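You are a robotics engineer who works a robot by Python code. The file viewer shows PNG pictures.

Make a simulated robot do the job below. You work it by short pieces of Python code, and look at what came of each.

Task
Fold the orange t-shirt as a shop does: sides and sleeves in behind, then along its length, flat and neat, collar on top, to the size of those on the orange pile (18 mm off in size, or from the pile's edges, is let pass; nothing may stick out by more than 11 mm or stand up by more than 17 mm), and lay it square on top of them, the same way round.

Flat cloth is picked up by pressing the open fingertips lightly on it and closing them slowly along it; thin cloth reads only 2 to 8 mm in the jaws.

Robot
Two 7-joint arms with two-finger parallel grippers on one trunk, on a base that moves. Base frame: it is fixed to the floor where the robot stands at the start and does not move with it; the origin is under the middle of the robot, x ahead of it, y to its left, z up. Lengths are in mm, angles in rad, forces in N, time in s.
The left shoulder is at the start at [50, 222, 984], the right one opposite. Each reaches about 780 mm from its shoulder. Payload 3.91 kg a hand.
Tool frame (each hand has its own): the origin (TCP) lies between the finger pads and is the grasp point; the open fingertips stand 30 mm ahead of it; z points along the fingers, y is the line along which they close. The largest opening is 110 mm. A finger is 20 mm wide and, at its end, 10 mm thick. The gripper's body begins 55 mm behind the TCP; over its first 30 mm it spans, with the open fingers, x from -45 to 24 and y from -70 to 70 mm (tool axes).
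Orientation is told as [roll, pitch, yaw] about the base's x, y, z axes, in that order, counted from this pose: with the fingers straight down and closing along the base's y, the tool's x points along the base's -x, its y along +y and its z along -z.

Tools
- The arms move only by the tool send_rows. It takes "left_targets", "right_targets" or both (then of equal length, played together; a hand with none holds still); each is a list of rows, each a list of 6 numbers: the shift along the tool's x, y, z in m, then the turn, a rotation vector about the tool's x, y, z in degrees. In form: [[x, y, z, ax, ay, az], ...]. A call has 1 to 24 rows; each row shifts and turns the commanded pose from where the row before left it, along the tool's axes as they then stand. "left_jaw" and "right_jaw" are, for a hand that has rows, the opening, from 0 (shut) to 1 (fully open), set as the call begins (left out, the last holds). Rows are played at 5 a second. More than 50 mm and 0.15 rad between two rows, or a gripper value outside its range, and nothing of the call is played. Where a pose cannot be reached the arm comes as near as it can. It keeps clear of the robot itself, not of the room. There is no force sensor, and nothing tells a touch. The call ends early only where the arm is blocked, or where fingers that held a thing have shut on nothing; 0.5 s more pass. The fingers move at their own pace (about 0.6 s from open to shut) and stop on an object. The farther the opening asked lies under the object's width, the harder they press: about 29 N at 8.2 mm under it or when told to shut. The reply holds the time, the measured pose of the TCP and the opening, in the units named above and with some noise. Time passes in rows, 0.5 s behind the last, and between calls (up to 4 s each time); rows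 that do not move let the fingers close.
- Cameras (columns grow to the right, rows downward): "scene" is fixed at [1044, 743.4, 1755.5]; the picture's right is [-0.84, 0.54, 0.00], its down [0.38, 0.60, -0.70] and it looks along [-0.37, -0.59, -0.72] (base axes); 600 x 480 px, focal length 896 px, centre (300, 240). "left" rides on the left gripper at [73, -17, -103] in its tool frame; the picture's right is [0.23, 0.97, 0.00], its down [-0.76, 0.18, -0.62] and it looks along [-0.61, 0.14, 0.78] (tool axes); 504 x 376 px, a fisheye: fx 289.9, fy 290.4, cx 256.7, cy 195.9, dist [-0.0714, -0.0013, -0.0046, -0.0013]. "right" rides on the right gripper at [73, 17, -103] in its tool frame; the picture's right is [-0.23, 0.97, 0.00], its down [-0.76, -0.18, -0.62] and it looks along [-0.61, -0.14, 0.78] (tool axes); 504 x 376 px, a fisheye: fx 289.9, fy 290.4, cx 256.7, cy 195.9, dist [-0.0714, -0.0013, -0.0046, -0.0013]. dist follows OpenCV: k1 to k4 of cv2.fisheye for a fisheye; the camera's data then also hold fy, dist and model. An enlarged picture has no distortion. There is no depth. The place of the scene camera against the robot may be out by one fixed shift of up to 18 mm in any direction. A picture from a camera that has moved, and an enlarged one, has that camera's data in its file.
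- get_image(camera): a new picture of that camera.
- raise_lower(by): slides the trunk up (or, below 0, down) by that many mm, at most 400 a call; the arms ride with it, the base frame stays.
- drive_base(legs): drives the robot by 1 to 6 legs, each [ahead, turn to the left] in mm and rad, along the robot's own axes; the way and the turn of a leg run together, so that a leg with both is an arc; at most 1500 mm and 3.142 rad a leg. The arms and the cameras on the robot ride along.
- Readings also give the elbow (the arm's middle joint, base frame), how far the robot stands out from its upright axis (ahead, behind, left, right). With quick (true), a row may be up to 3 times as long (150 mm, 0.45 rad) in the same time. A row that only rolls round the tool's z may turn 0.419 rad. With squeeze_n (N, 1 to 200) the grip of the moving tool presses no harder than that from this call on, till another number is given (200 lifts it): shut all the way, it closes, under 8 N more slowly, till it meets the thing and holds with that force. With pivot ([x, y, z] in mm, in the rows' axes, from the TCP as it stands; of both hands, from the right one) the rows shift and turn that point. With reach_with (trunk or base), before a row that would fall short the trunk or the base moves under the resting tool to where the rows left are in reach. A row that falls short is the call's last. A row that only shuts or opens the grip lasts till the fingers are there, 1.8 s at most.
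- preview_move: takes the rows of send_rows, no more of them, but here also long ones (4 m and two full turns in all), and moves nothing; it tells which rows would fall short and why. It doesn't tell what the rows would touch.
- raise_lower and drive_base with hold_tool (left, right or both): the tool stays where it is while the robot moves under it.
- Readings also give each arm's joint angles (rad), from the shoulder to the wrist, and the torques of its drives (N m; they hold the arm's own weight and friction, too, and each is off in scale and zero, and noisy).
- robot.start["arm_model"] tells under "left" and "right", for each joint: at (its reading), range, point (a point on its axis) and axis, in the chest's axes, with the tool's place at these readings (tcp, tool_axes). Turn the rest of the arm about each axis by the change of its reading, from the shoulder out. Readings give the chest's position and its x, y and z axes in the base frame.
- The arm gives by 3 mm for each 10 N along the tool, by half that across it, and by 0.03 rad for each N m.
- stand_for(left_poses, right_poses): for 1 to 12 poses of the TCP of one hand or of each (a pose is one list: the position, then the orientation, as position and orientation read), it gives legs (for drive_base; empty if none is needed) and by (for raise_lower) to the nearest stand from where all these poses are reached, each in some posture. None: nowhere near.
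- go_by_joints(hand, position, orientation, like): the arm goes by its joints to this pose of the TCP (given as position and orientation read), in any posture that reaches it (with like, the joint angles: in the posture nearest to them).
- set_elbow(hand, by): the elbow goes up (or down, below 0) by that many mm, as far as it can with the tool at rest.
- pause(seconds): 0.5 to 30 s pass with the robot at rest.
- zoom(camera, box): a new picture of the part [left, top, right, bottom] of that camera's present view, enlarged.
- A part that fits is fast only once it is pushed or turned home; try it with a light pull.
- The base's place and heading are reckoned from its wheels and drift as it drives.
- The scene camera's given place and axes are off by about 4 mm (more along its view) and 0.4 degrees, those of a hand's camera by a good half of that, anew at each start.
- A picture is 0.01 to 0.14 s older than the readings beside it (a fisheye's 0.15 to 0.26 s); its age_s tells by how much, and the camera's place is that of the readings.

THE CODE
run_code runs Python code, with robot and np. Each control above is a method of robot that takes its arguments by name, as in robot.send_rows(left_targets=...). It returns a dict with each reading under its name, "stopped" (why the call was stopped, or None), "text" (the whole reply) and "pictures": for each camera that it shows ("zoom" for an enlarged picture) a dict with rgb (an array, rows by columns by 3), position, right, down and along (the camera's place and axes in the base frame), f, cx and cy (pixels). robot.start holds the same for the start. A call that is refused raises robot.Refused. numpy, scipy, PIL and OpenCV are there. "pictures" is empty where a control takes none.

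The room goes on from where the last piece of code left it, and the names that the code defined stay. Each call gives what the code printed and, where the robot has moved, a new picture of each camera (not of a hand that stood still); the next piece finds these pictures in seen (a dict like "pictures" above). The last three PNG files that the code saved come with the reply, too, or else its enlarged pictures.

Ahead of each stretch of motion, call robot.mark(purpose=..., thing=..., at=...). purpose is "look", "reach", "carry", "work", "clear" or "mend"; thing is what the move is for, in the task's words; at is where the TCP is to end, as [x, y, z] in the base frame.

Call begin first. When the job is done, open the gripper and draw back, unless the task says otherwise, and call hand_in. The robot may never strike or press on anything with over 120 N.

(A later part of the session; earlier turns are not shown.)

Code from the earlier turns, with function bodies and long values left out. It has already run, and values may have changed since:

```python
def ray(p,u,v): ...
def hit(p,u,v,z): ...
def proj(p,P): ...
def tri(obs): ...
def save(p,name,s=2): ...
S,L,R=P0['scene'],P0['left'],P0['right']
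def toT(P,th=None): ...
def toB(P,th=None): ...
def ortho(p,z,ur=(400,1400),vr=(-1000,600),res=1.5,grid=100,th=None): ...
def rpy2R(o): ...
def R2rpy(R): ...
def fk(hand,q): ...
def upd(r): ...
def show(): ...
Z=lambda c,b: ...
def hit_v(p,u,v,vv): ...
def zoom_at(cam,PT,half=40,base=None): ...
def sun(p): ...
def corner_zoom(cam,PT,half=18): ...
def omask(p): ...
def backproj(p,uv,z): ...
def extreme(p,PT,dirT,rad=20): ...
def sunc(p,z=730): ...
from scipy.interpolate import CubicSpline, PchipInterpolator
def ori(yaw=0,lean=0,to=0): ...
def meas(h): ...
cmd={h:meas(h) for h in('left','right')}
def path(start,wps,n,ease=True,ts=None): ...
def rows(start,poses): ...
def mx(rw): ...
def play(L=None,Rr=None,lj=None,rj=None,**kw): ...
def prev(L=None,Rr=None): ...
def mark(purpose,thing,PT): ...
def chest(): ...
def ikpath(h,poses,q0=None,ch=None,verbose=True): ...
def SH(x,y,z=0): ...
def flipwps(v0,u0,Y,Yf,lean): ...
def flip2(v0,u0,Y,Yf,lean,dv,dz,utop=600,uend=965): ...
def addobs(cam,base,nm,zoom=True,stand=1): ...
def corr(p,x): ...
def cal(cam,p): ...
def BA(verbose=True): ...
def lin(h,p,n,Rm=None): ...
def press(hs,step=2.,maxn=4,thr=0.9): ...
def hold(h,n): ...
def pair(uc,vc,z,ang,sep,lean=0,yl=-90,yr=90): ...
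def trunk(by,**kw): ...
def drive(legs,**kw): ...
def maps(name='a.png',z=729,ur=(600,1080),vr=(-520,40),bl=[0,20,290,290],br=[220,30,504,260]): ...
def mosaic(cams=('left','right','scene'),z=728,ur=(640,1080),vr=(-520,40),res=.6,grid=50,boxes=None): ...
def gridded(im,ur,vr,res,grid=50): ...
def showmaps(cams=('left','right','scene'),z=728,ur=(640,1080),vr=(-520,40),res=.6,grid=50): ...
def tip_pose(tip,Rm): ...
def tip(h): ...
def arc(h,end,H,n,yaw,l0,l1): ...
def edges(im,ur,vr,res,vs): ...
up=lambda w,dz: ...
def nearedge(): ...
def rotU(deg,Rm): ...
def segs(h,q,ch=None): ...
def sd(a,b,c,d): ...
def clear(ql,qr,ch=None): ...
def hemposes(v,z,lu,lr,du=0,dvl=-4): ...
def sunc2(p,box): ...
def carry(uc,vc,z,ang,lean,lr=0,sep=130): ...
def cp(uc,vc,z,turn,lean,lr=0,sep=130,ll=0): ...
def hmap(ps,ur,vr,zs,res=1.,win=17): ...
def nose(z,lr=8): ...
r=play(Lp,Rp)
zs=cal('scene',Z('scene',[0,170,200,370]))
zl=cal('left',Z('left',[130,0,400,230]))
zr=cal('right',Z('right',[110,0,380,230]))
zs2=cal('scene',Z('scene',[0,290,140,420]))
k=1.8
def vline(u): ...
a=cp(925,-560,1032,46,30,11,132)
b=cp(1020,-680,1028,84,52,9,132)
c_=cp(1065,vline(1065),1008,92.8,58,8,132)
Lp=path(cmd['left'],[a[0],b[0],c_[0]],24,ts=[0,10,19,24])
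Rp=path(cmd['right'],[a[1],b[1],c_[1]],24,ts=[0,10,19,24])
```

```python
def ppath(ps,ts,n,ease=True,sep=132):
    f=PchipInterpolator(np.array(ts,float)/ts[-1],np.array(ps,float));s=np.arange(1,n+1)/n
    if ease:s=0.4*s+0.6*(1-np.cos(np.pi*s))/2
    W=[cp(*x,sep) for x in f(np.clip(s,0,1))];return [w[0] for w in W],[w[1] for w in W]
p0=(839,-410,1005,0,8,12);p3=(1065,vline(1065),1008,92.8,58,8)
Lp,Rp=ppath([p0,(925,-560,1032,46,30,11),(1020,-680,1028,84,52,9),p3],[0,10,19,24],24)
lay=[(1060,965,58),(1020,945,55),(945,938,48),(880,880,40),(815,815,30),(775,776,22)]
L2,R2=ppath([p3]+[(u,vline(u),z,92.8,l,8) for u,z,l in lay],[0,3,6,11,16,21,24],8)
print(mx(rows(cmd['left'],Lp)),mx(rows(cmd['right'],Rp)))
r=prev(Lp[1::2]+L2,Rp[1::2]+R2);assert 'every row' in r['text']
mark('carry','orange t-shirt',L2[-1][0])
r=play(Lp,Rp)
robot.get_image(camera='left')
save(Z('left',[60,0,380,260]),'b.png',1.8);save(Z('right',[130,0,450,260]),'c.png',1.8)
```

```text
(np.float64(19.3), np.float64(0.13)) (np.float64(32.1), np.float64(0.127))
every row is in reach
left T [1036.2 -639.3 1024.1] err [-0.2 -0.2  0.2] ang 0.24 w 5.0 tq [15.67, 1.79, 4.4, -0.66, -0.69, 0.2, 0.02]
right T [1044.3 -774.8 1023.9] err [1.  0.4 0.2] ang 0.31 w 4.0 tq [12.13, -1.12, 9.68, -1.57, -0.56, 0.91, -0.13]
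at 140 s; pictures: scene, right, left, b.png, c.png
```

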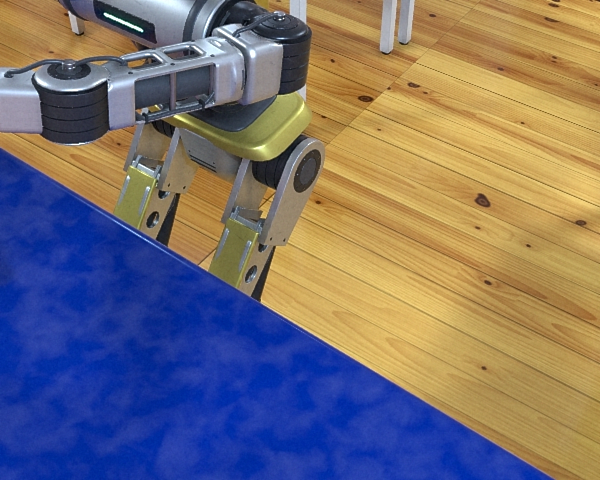

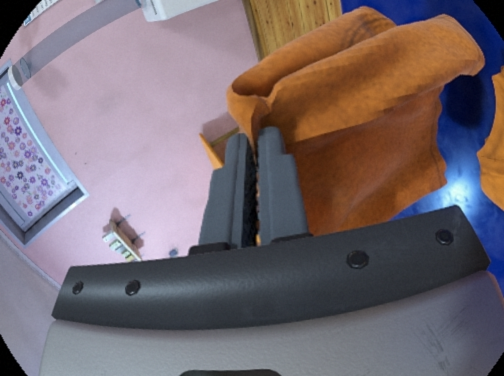

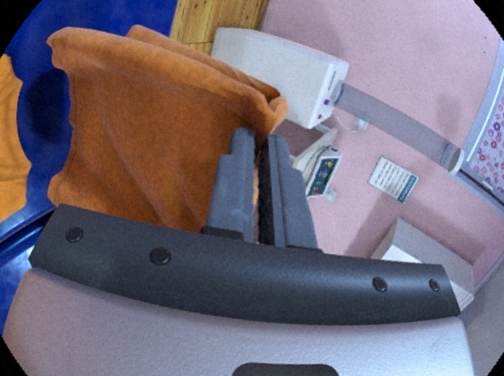

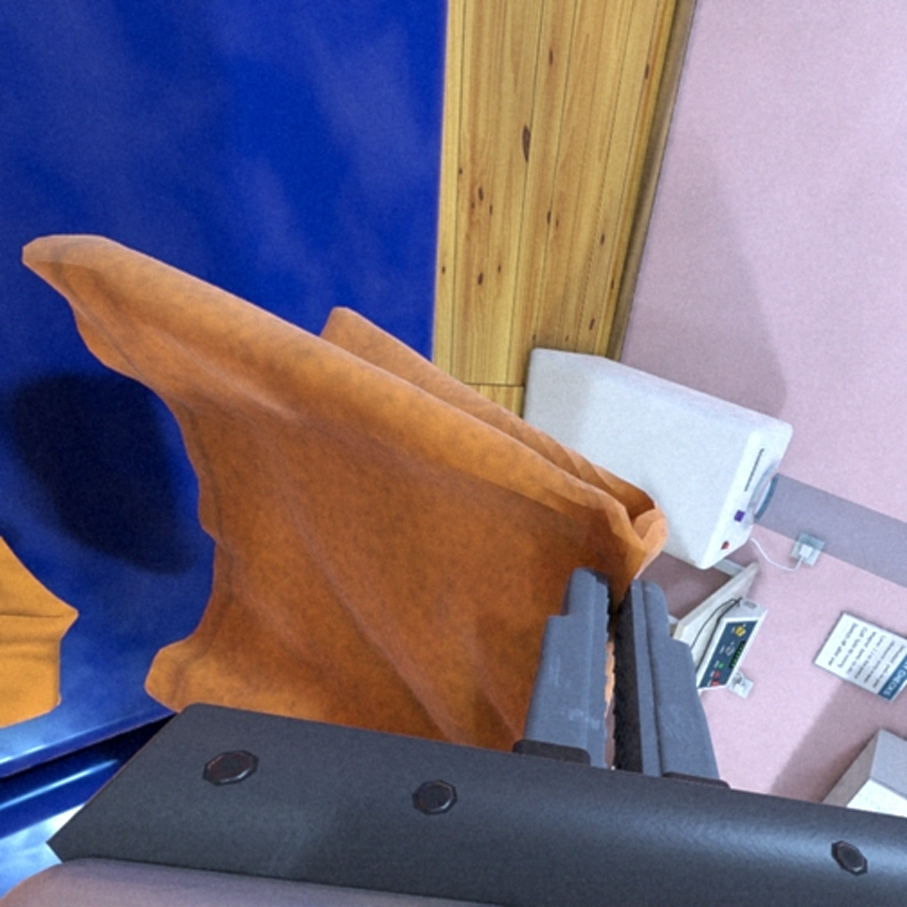

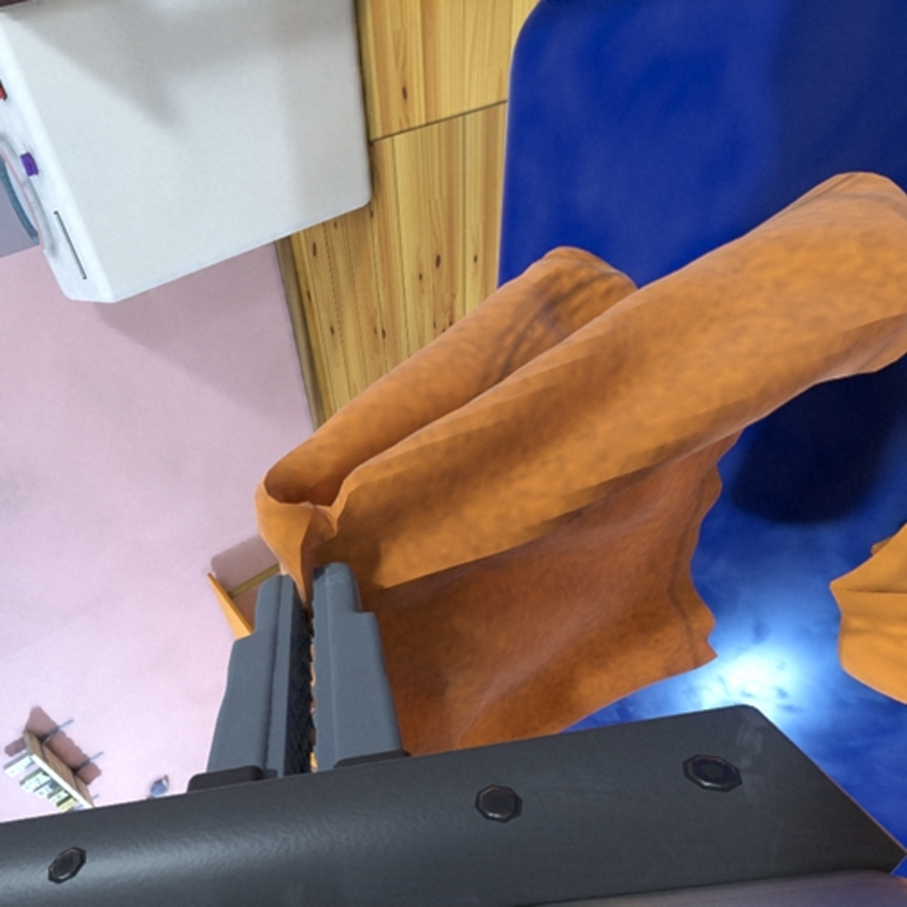

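```python
zl=cal('left',Z('left',[0,0,200,220]));zr=cal('right',Z('right',[330,0,504,220]))
save(zl,'a.png',2);save(zr,'b.png',2)
zl0=cal('left',Z('left',[60,0,380,260]));zr0=cal('right',Z('right',[130,0,450,260]))
print(np.round(toT(tri([(zl0,24/1.8,252/1.8),(zr0,716/1.8,657/1.8)])[0])),np.round(toT(tri([(zl0,146/1.8,686/1.8),(cal('right',seen['right']),477,74)])[0])))
print('pile tips',np.round(backproj(zl0,[79/1.8,614/1.8],752.5)),np.round(backproj(zr0,[830/1.8,584/1.8],752.5)))
```

```text
[1027. -604.  783.] [1016. -769.  805.]
pile tips [[1011. -754.  752.]] [[1008. -650.  752.]]
at 140 s; pictures: a.png, b.png
```

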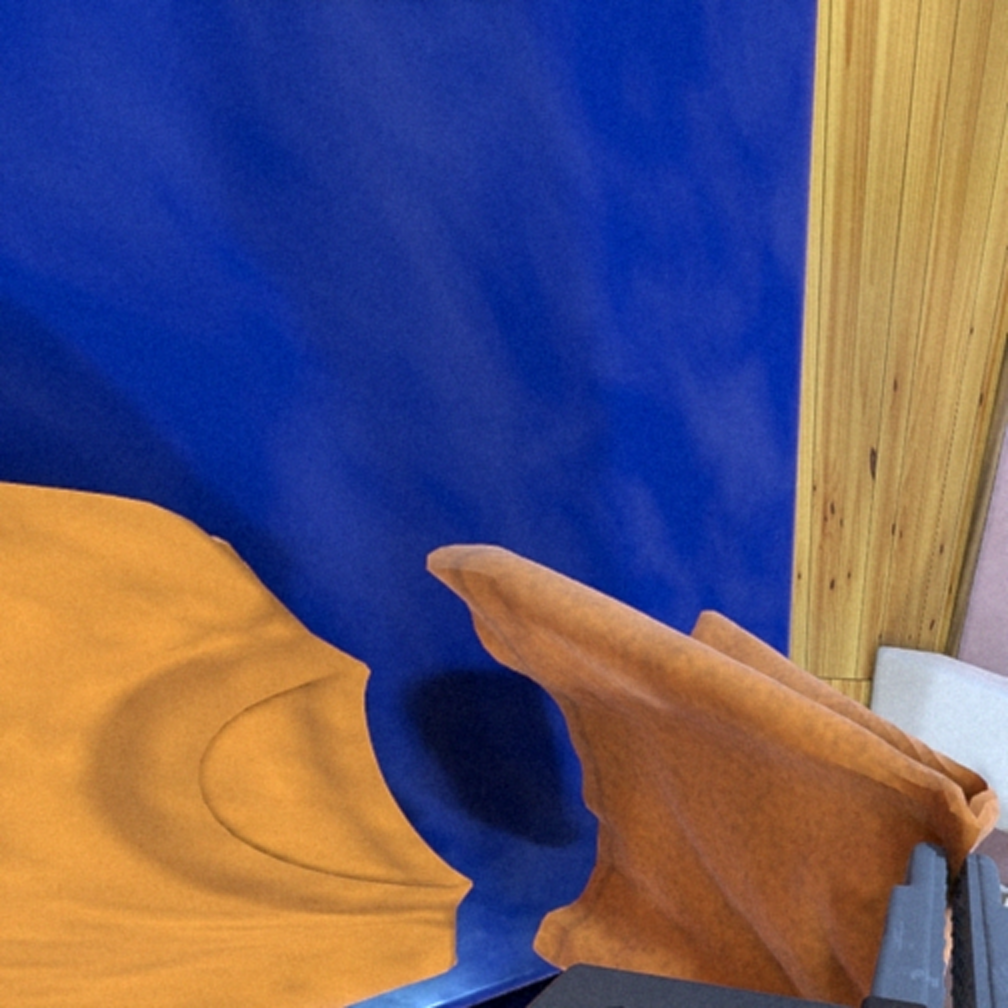

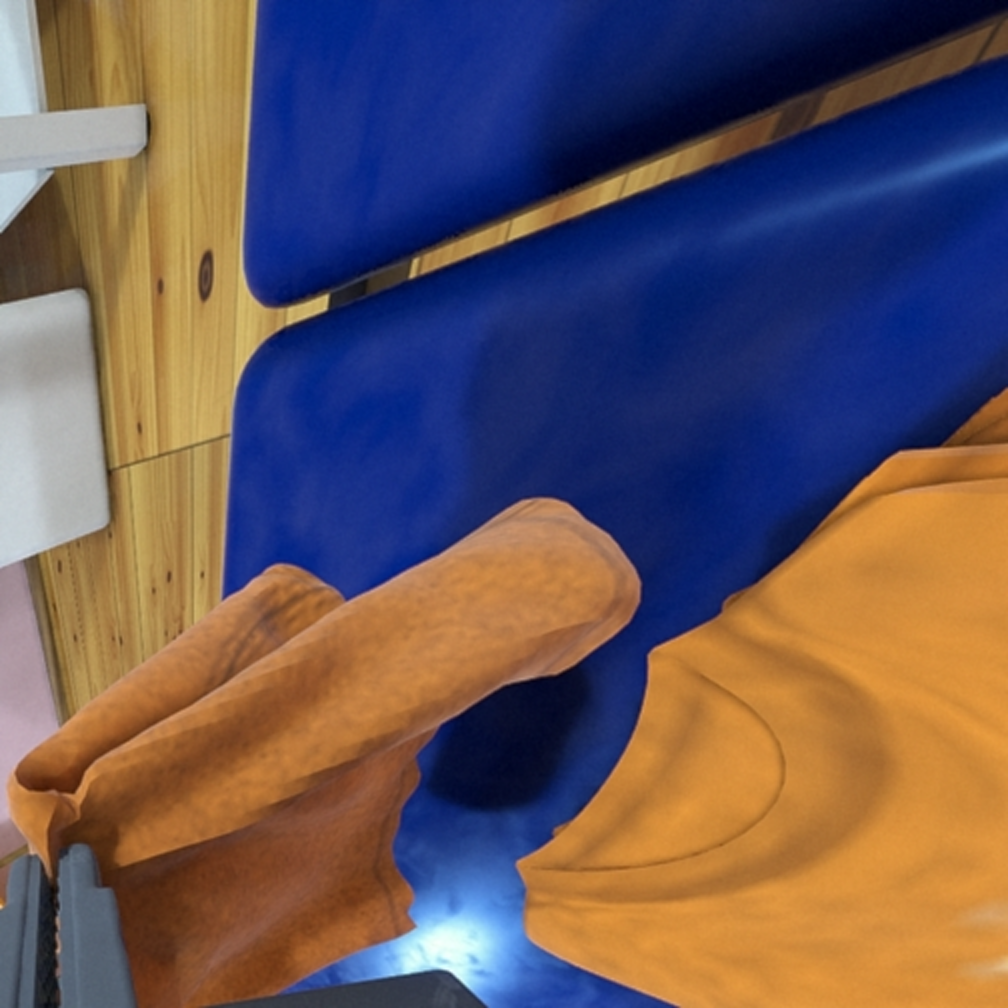

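```python
lay=[(1078,978,61),(1052,940,58),(1000,934,54),(945,928,49),(880,874,41),(820,817,32),(782,783,25)]
Lp,Rp=ppath([p3]+[(u,vline(u),z,92.8,l,8) for u,z,l in lay],[0,2.5,5.5,9,12.5,17,21,24],24,ease=False)
print(mx(rows(cmd['left'],Lp)))
r=prev(Lp,Rp);assert 'every row' in r['text']
r=play(Lp,Rp)
robot.get_image(camera='left')
save(Z('left',[150,0,504,270]),'b.png',2);save(Z('right',[0,0,354,270]),'c.png',2)
```

```text
(np.float64(20.3), np.float64(0.041))
every row is in reach
left T [ 766.4 -653.   810.8] err [ 0.3 -0.6  0.6] ang 0.24 w 4.6 tq [10.72, -1.22, 6.06, 1.24, -0.11, 0.05, -0.02]
right T [ 773.9 -788.1  809.8] err [ 1.   0.2 -0.1] ang 0.28 w 3.6 tq [5.98, -0.07, 6.67, 0.44, -0.13, 0.27, -0.08]
at 146 s; pictures: scene, right, left, b.png, c.png
```

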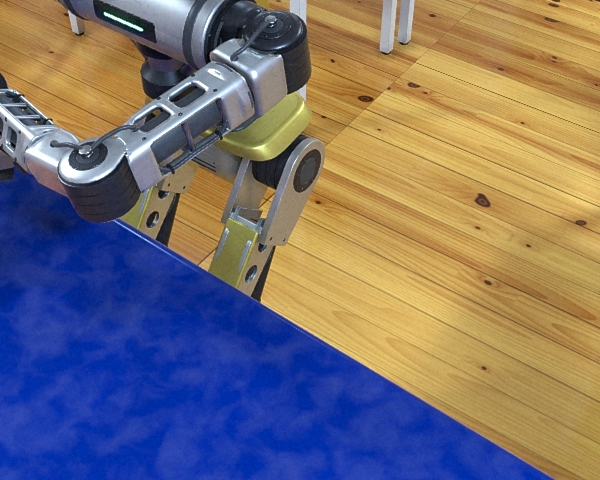

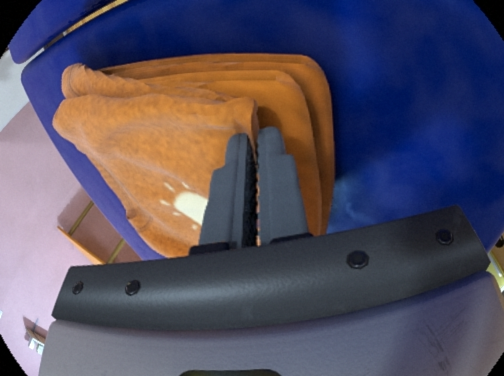

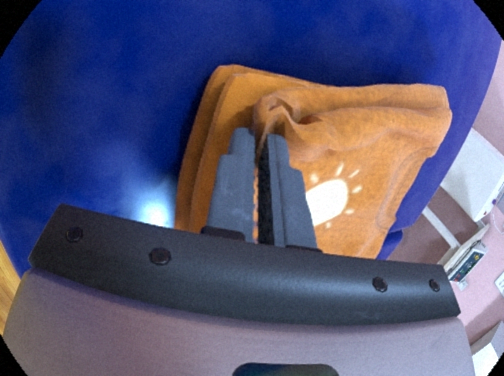

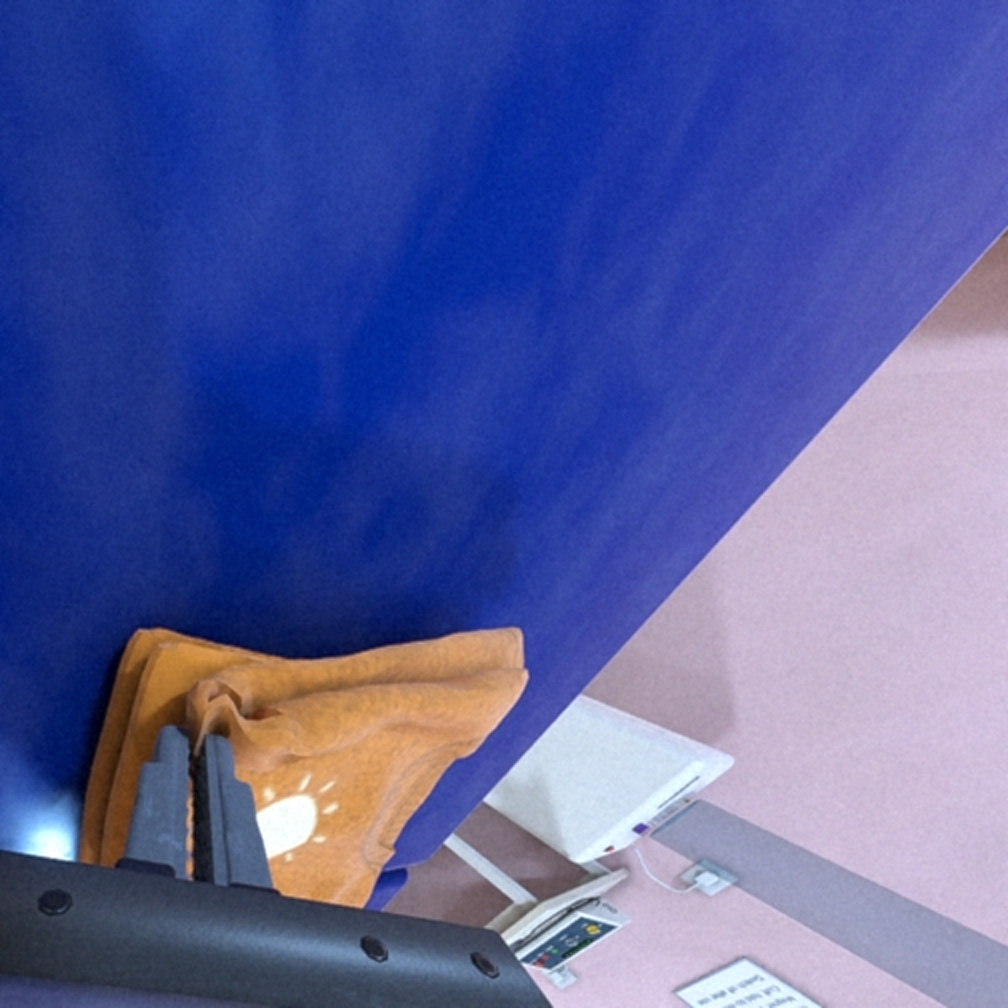

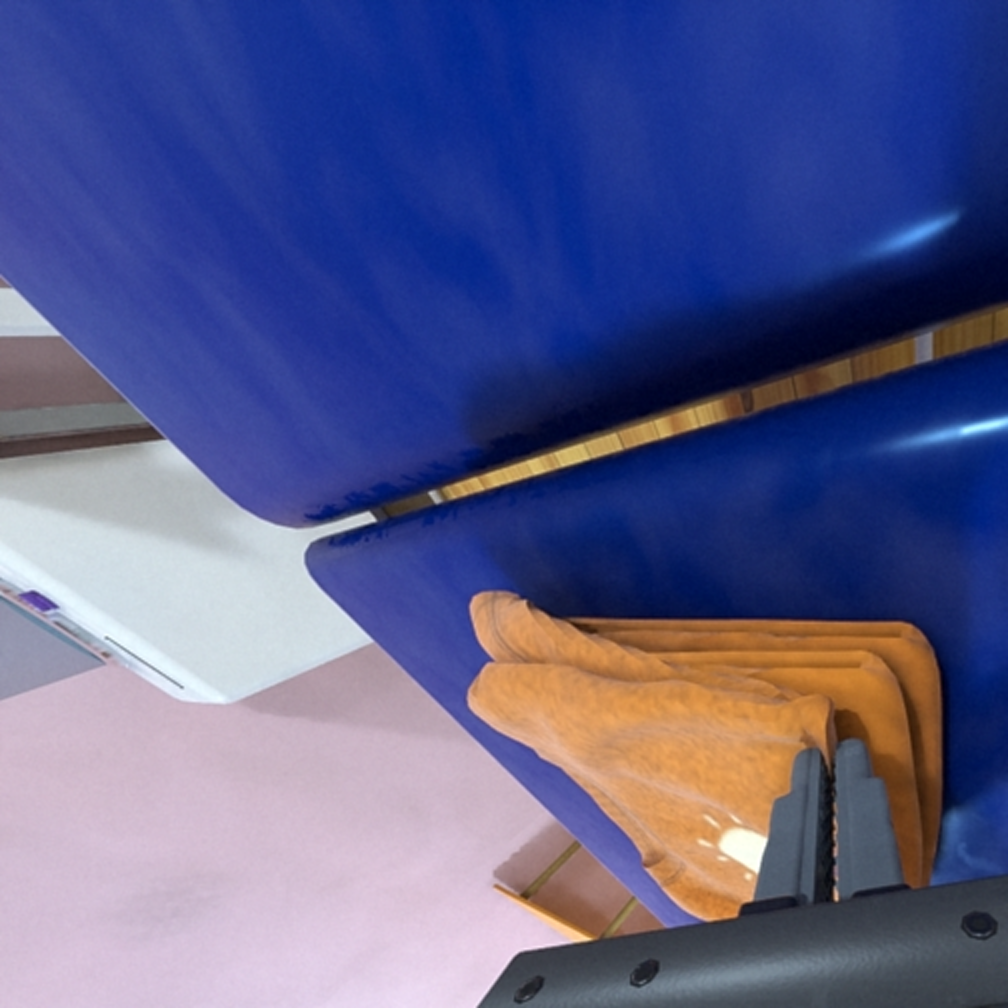

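```python
zl=cal('left',Z('left',[250,50,470,270]));zr=cal('right',Z('right',[30,40,270,270]))
save(zl,'a.png',2);save(zr,'b.png',2)
zl2_=cal('left',Z('left',[160,40,470,270]));zr2_=cal('right',Z('right',[30,30,350,270]))
k=dict(ur=(730,1070),vr=(-870,-550),res=.55,grid=20)
save(np.hstack([ortho(zl2_,762,**k),ortho(zr2_,762,**k)]),'c.png',1)
```

```text
at 146 s; pictures: a.png, b.png, c.png
```

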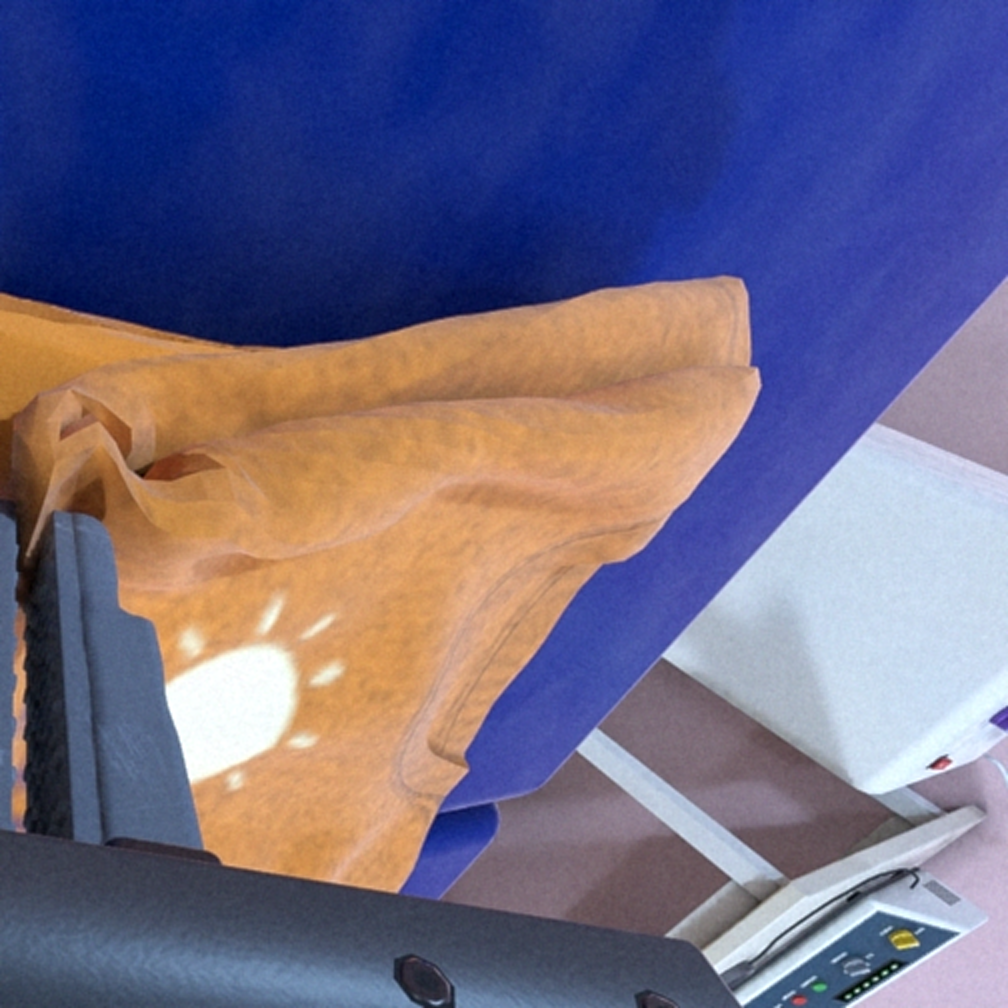

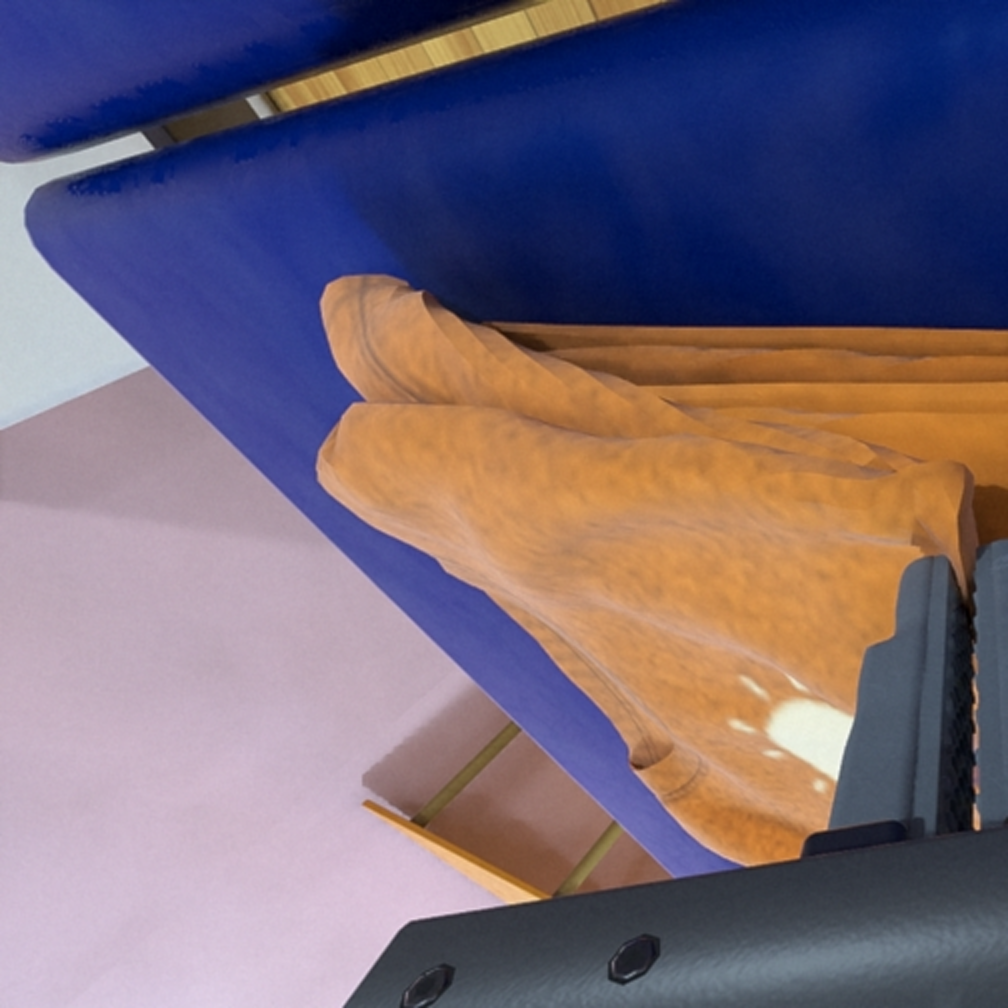

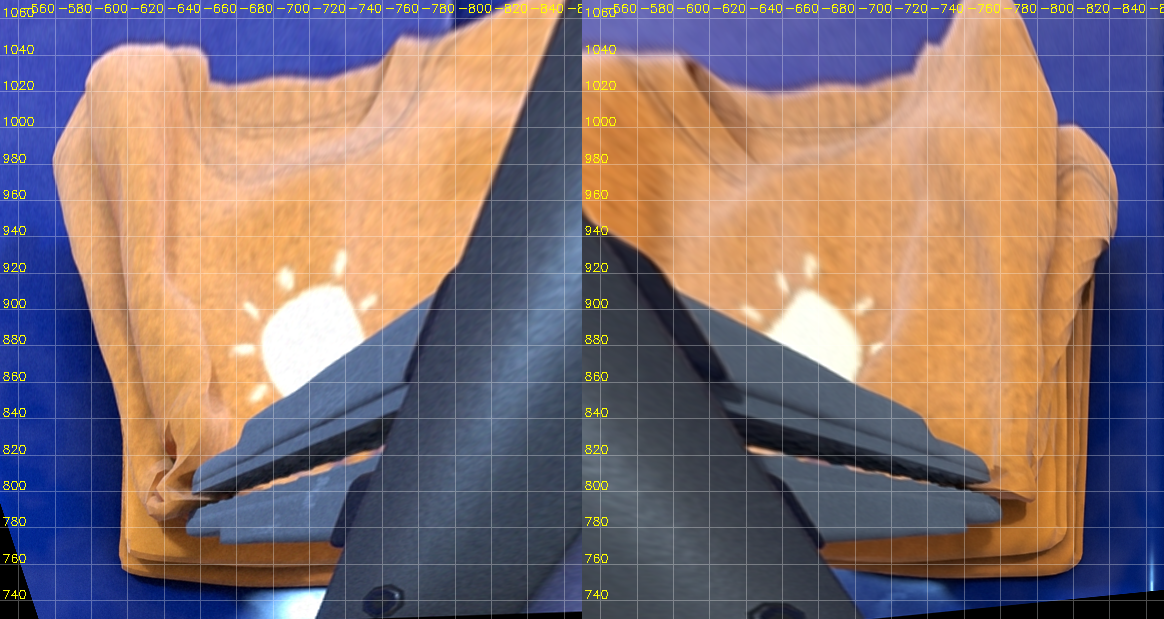

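```python
for nm,a,b in [('left collar tip',(612,563),(633,768)),('right collar tip',(468,768),(484,590)),('ray far',(328,675),(742,727)),('left collar base',(660,520),(668,805)),('right collar base',(440,808),(440,563))]:
    X,e=tri([(zl,a[0]/2,a[1]/2),(zr,b[0]/2,b[1]/2)]);print(nm,np.round(toT(X),1),e)
for nm,p,uv in[('L hem corner',zl,(740,280)),('L hem side',zl,(600,291)),('L hem side',zl,(400,330)),('L shoulder',zl,(757,370)),('L chest side',zl,(480,398)),('R hem corner',zr,(345,278)),('R hem side',zr,(430,293)),('R shoulder',zr,(352,404))]:
    print(nm,[np.round(backproj(p,np.array(uv)/2,z)[0]) for z in (750,762,775)])
print(toT(zl['position']),toT(zr['position']))
```

```text
left collar tip [ 982.7 -652.9  782.8] [array([0.9, 0.4]), array([ 0.5, -0.3])]
right collar tip [1002.6 -744.6  776.4] [array([-4.2, -2.8]), array([-4.4,  2.6])]
ray far [ 900.3 -697.   774.7] [array([2.1, 1.2]), array([ 1.6, -0.9])]
left collar base [ 970.5 -634.5  788.8] [array([-2.2, -1.1]), array([-1.1,  0.9])]
right collar base [ 998.8 -762.4  781.2] [array([-1.9, -1.4]), array([-2.3,  1.3])]
L hem corner [array([1008., -579.,  750.]), array([ 983., -579.,  762.]), array([ 956., -580.,  775.])]
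L hem side [array([ 949., -591.,  750.]), array([ 929., -591.,  762.]), array([ 907., -590.,  775.])]
L hem side [array([ 885., -610.,  750.]), array([ 870., -608.,  762.]), array([ 854., -606.,  775.])]
L shoulder [array([1055., -599.,  750.]), array([1027., -597.,  762.]), array([ 995., -596.,  775.])]
L chest side [array([ 928., -622.,  750.]), array([ 910., -619.,  762.]), array([ 890., -616.,  775.])]
R hem corner [array([ 987., -841.,  750.]), array([ 963., -844.,  762.]), array([ 938., -847.,  775.])]
R hem side [array([ 954., -836.,  750.]), array([ 933., -839.,  762.]), array([ 911., -842.,  775.])]
R shoulder [array([1038., -804.,  750.]), array([1010., -810.,  762.]), array([ 980., -817.,  775.])]
[ 705.46963345 -584.34463776  895.71615341] [ 727.64411531 -871.80764981  882.6873515 ]
at 146 s; pictures: none, as the robot has not moved
```

```python
for h in ('left','right'):
    print(h, cmd[h][0].round(1), meas(h)[0].round(1), tip(h))
```

```text
left [ 766.1 -652.4  810.2] [ 766.4 -653.   810.8] [ 778.77591519 -651.74735623  783.        ]
right [ 772.9 -788.4  809.9] [ 773.9 -788.1  809.8] [ 785.22408481 -783.58976635  783.        ]
at 146 s; pictures: none, as the robot has not moved
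```

```python
pl=cal('left',Z('left',[0,0,504,376]));pr=cal('right',Z('right',[0,0,504,376]))
save(pl,'a.png',1);save(pr,'b.png',1)
print(pl['rgb'].shape)
ms=mosaic(('left','right'),765,(720,1060),(-900,-530),.5,50)
im=np.hstack([gridded(m,(720,1060),(-900,-530),.5,50) for m in ms]);save(im,'c.png',1)
```

```text
(504, 504, 3)
at 146 s; pictures: a.png, b.png, c.png
```

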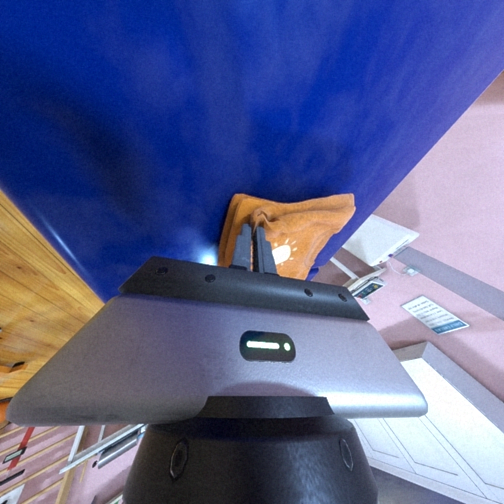

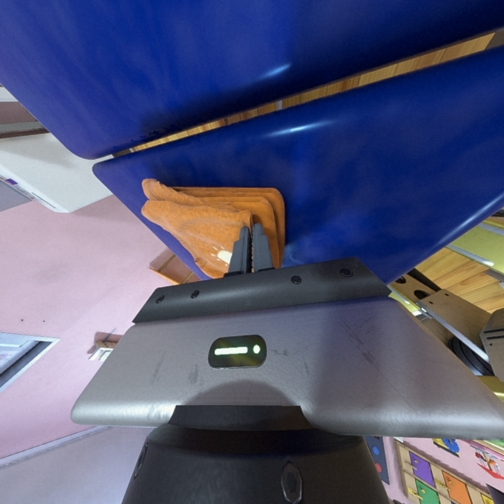

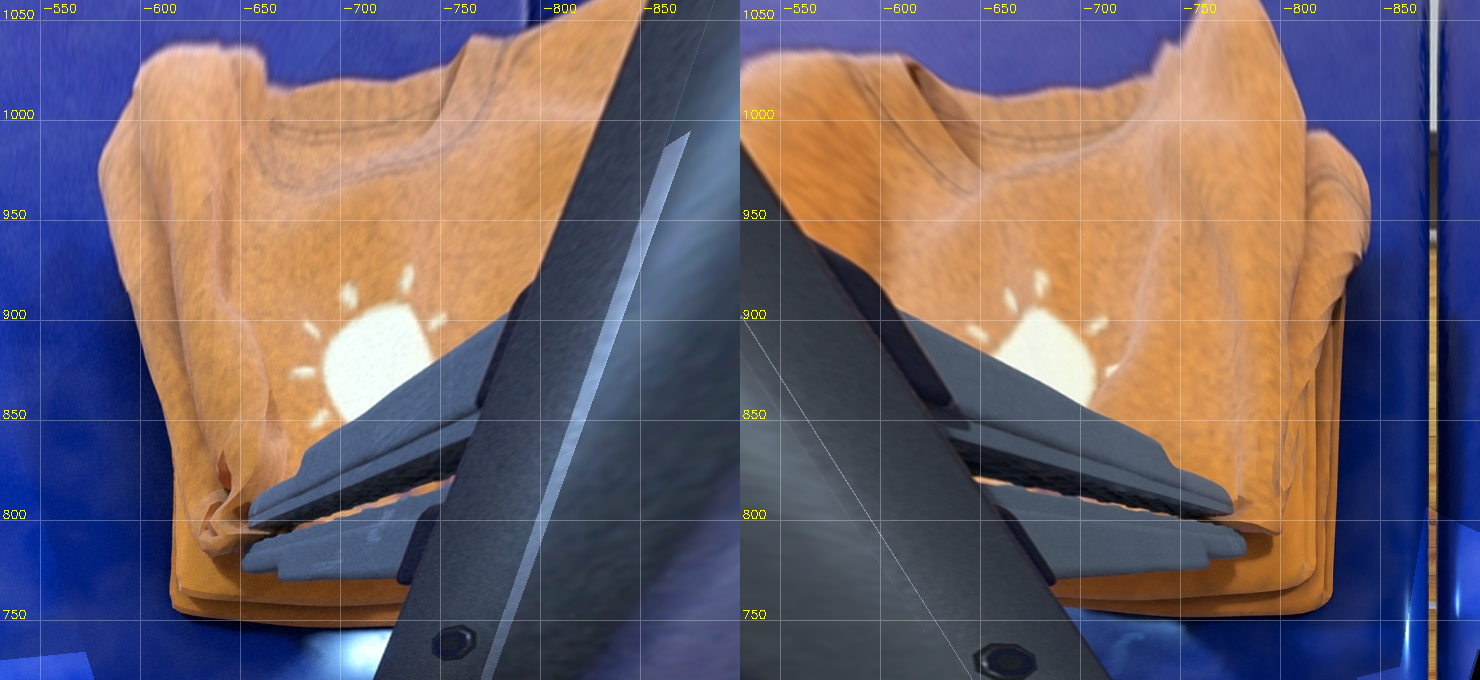

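```python
def boxfor(cam,PT,s=50):
    r=robot.get_image(camera=cam)['pictures'][cam]
    return r
a=Z('left',[210,150,340,260]);b=Z('right',[150,130,300,250])
save(a,'a.png',2);save(b,'b.png',2)
```

```text
at 146 s; pictures: a.png, b.png
```

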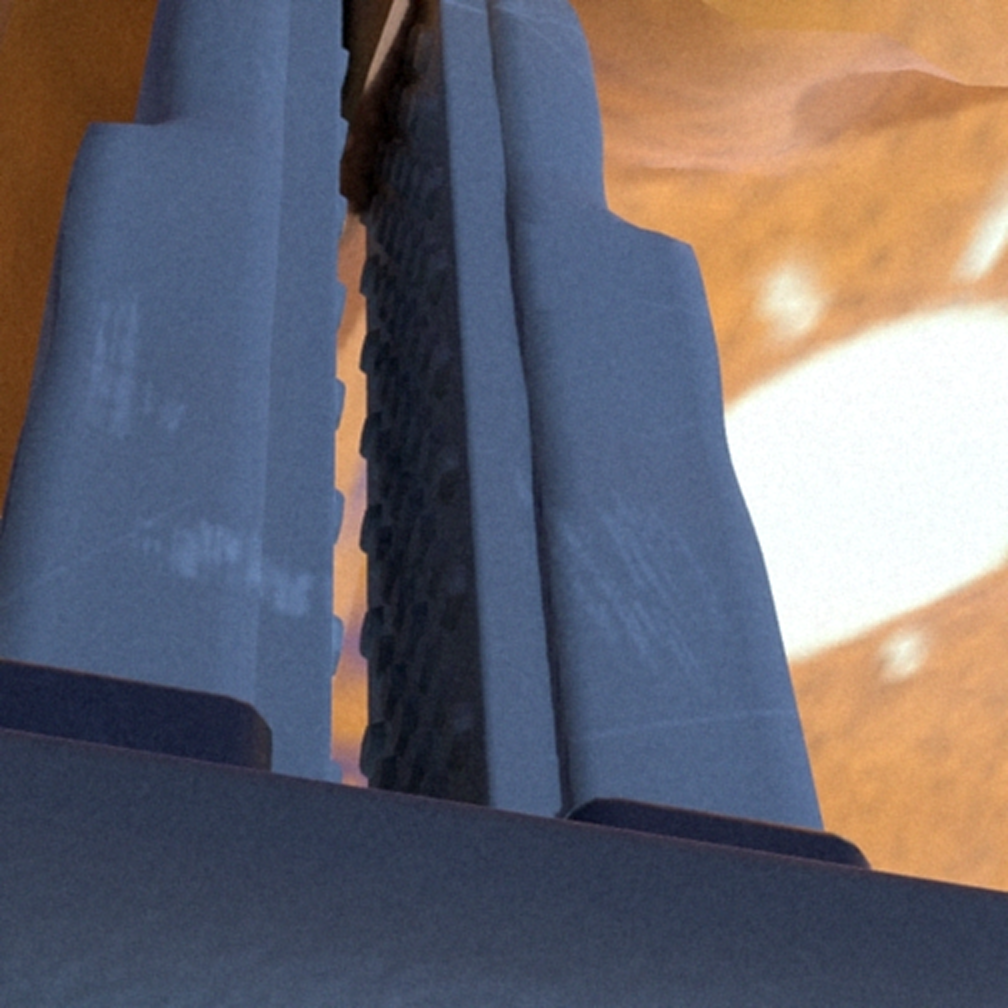

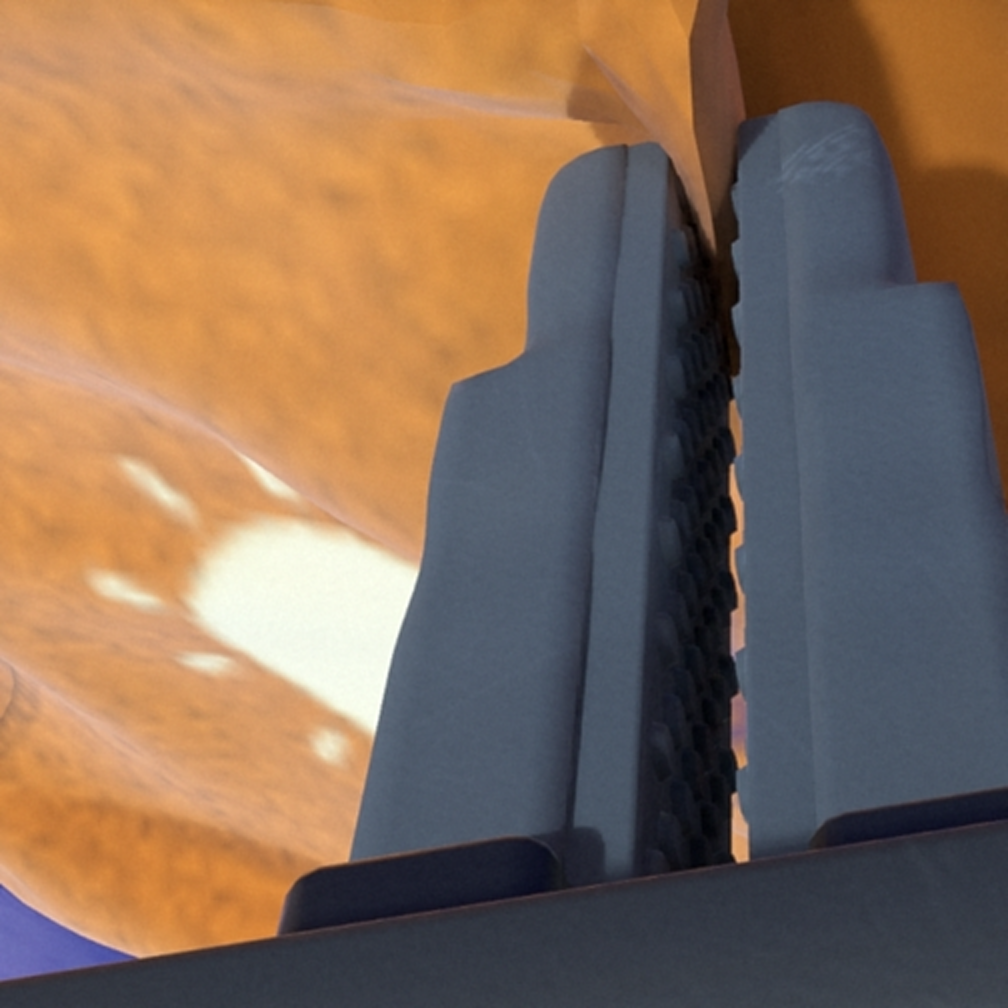

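```python
a=Z('left',[280,20,480,200]);b=Z('right',[20,0,230,200])
save(a,'a.png',2);save(b,'b.png',2)
```

```text
at 146 s; pictures: a.png, b.png
```

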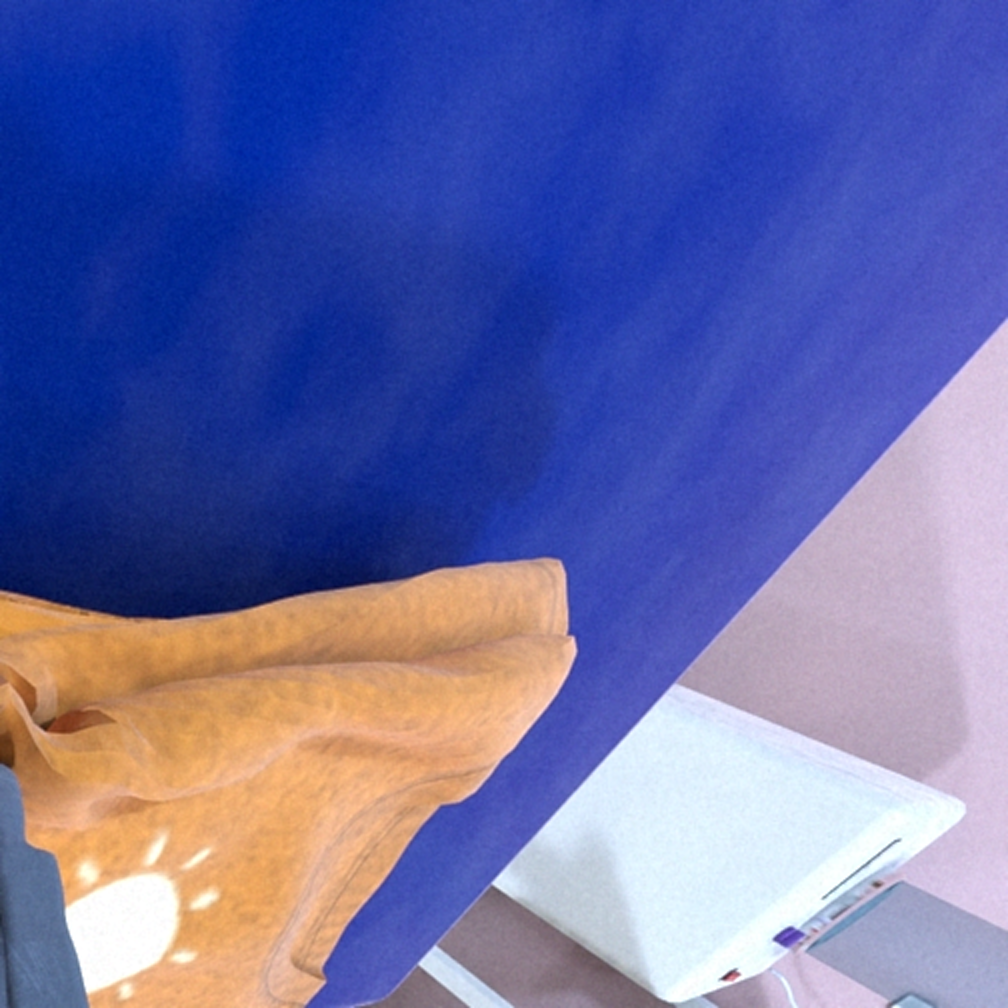

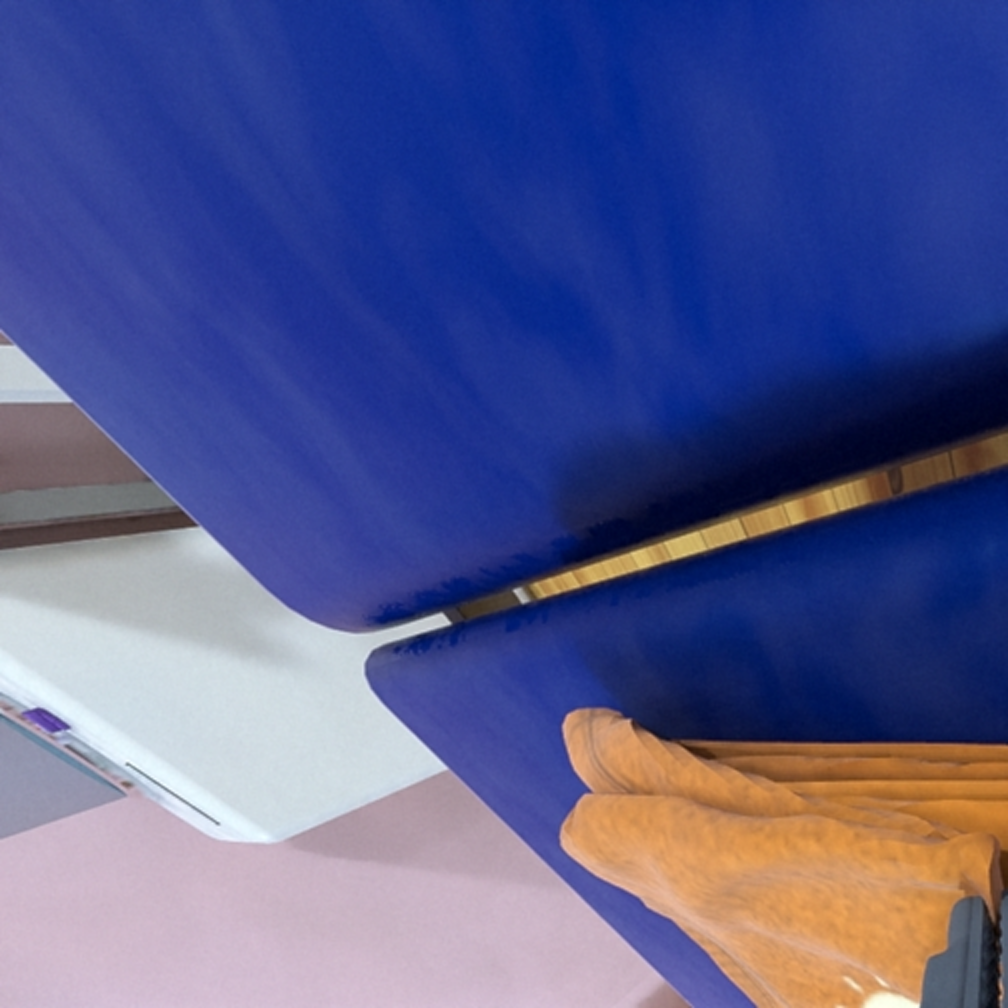

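```python
P0=[782,vline(782),783,92.8,25,8]
P1=[780,vline(780),776,92.8,25,8]
L,Rr=ppath([P0,P1],[0,1],2)
mark('carry','orange t-shirt onto the pile',cp(*P1,132)[0][0])
r=play(L,Rr)
P2=[776,vline(776),774,92.8,22,8]
P3=[748,vline(748),769,92.8,8,8]
P4=[738,vline(738),790,92.8,8,8]
P5=[790,vline(790),850,92.8,15,8]
L,Rr=ppath([P1,P2,P3,P4,P5],[0,3,8,10,15],16)
print(mx(rows(cmd['left'],L)))
rp=prev(L,Rr)
if 'every row' in rp['text']:
    mark('clear','orange t-shirt',cp(*P5,132)[0][0])
    r=play(L,Rr,26,26)
    ur=(720,1060);vr=(-900,-530)
    ms=mosaic(('left','right'),770,ur,vr,.5,50)
    im=np.hstack([gridded(m,ur,vr,.5,50) for m in ms]);save(im,'c.png',1)
```

```text
left T [ 764.1 -652.4  804.3] err [-0.   0.   1.1] ang 0.18 w 5.0 tq [10.94, -1.18, 5.6, 1.56, -0.07, -0.09, 0.04]
right T [ 772.1 -788.3  803.4] err [1.3 0.1 0.5] ang 0.31 w 3.6 tq [5.55, 0.29, 6.14, 0.51, -0.23, 0.24, -0.09]
(np.float64(16.8), np.float64(0.079))
every row is in reach
left T [ 779.  -652.2  879.6] err [-0.  -0.5  0.6] ang 0.12 w 25.7 tq [12.31, -0.76, 6.01, 0.66, -0.17, -0.04, 0.07]
right T [ 786.3 -787.6  878.7] err [0.5 0.2 0. ] ang 0.16 w 25.7 tq [6.58, -2.8, 7.51, -0.68, -0.27, 0.34, 0.0]
at 152 s; pictures: scene, right, left, c.png
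```

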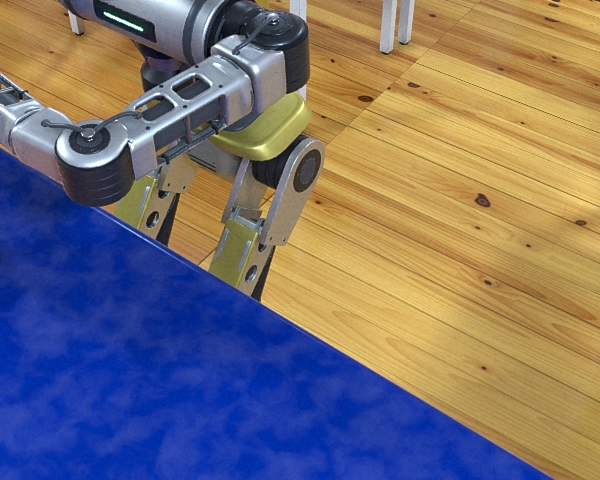

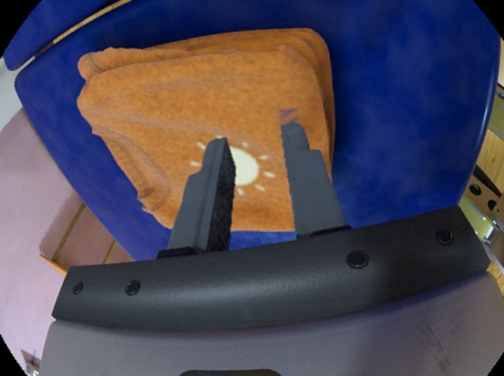

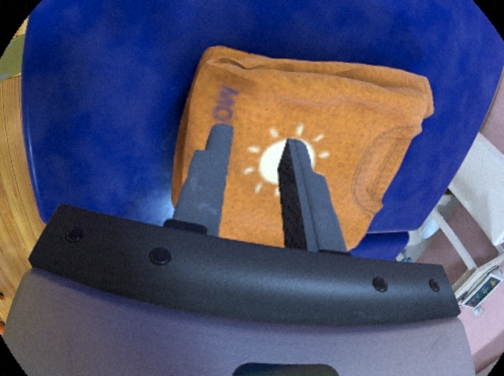

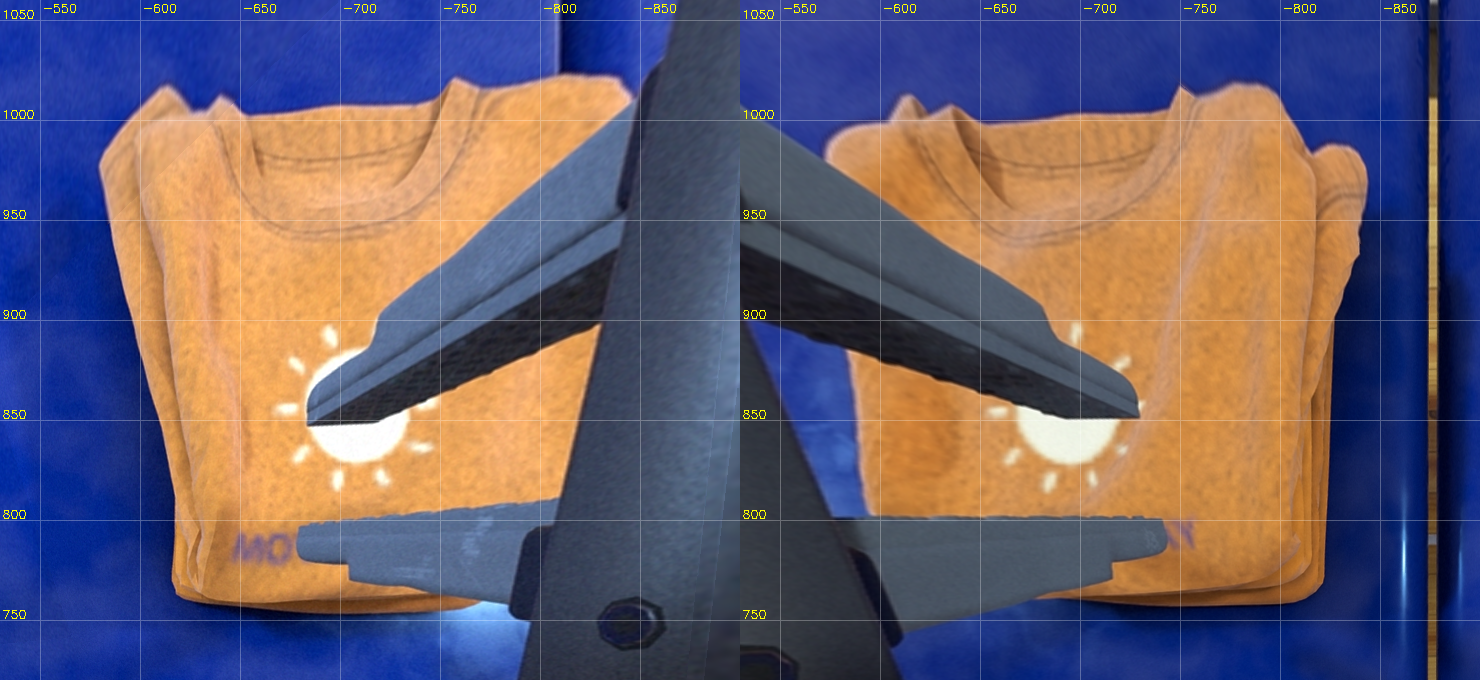

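```python
a=cal('left',Z('left',[290,20,450,160]));b=cal('right',Z('right',[60,10,220,150]))
save(a,'a.png',2);save(b,'b.png',2)
c=cal('left',Z('left',[170,20,330,160]));d=cal('right',Z('right',[200,0,350,140]))
save(np.hstack([c['rgb'],d['rgb']]),'c.png',1.5)
V1=dict(a=a,b=b,c=c,d=d,l=cal('left',Z('left',[160,20,450,260])),r=cal('right',Z('right',[60,10,350,250])))
```

```text
at 152 s; pictures: a.png, b.png, c.png
```

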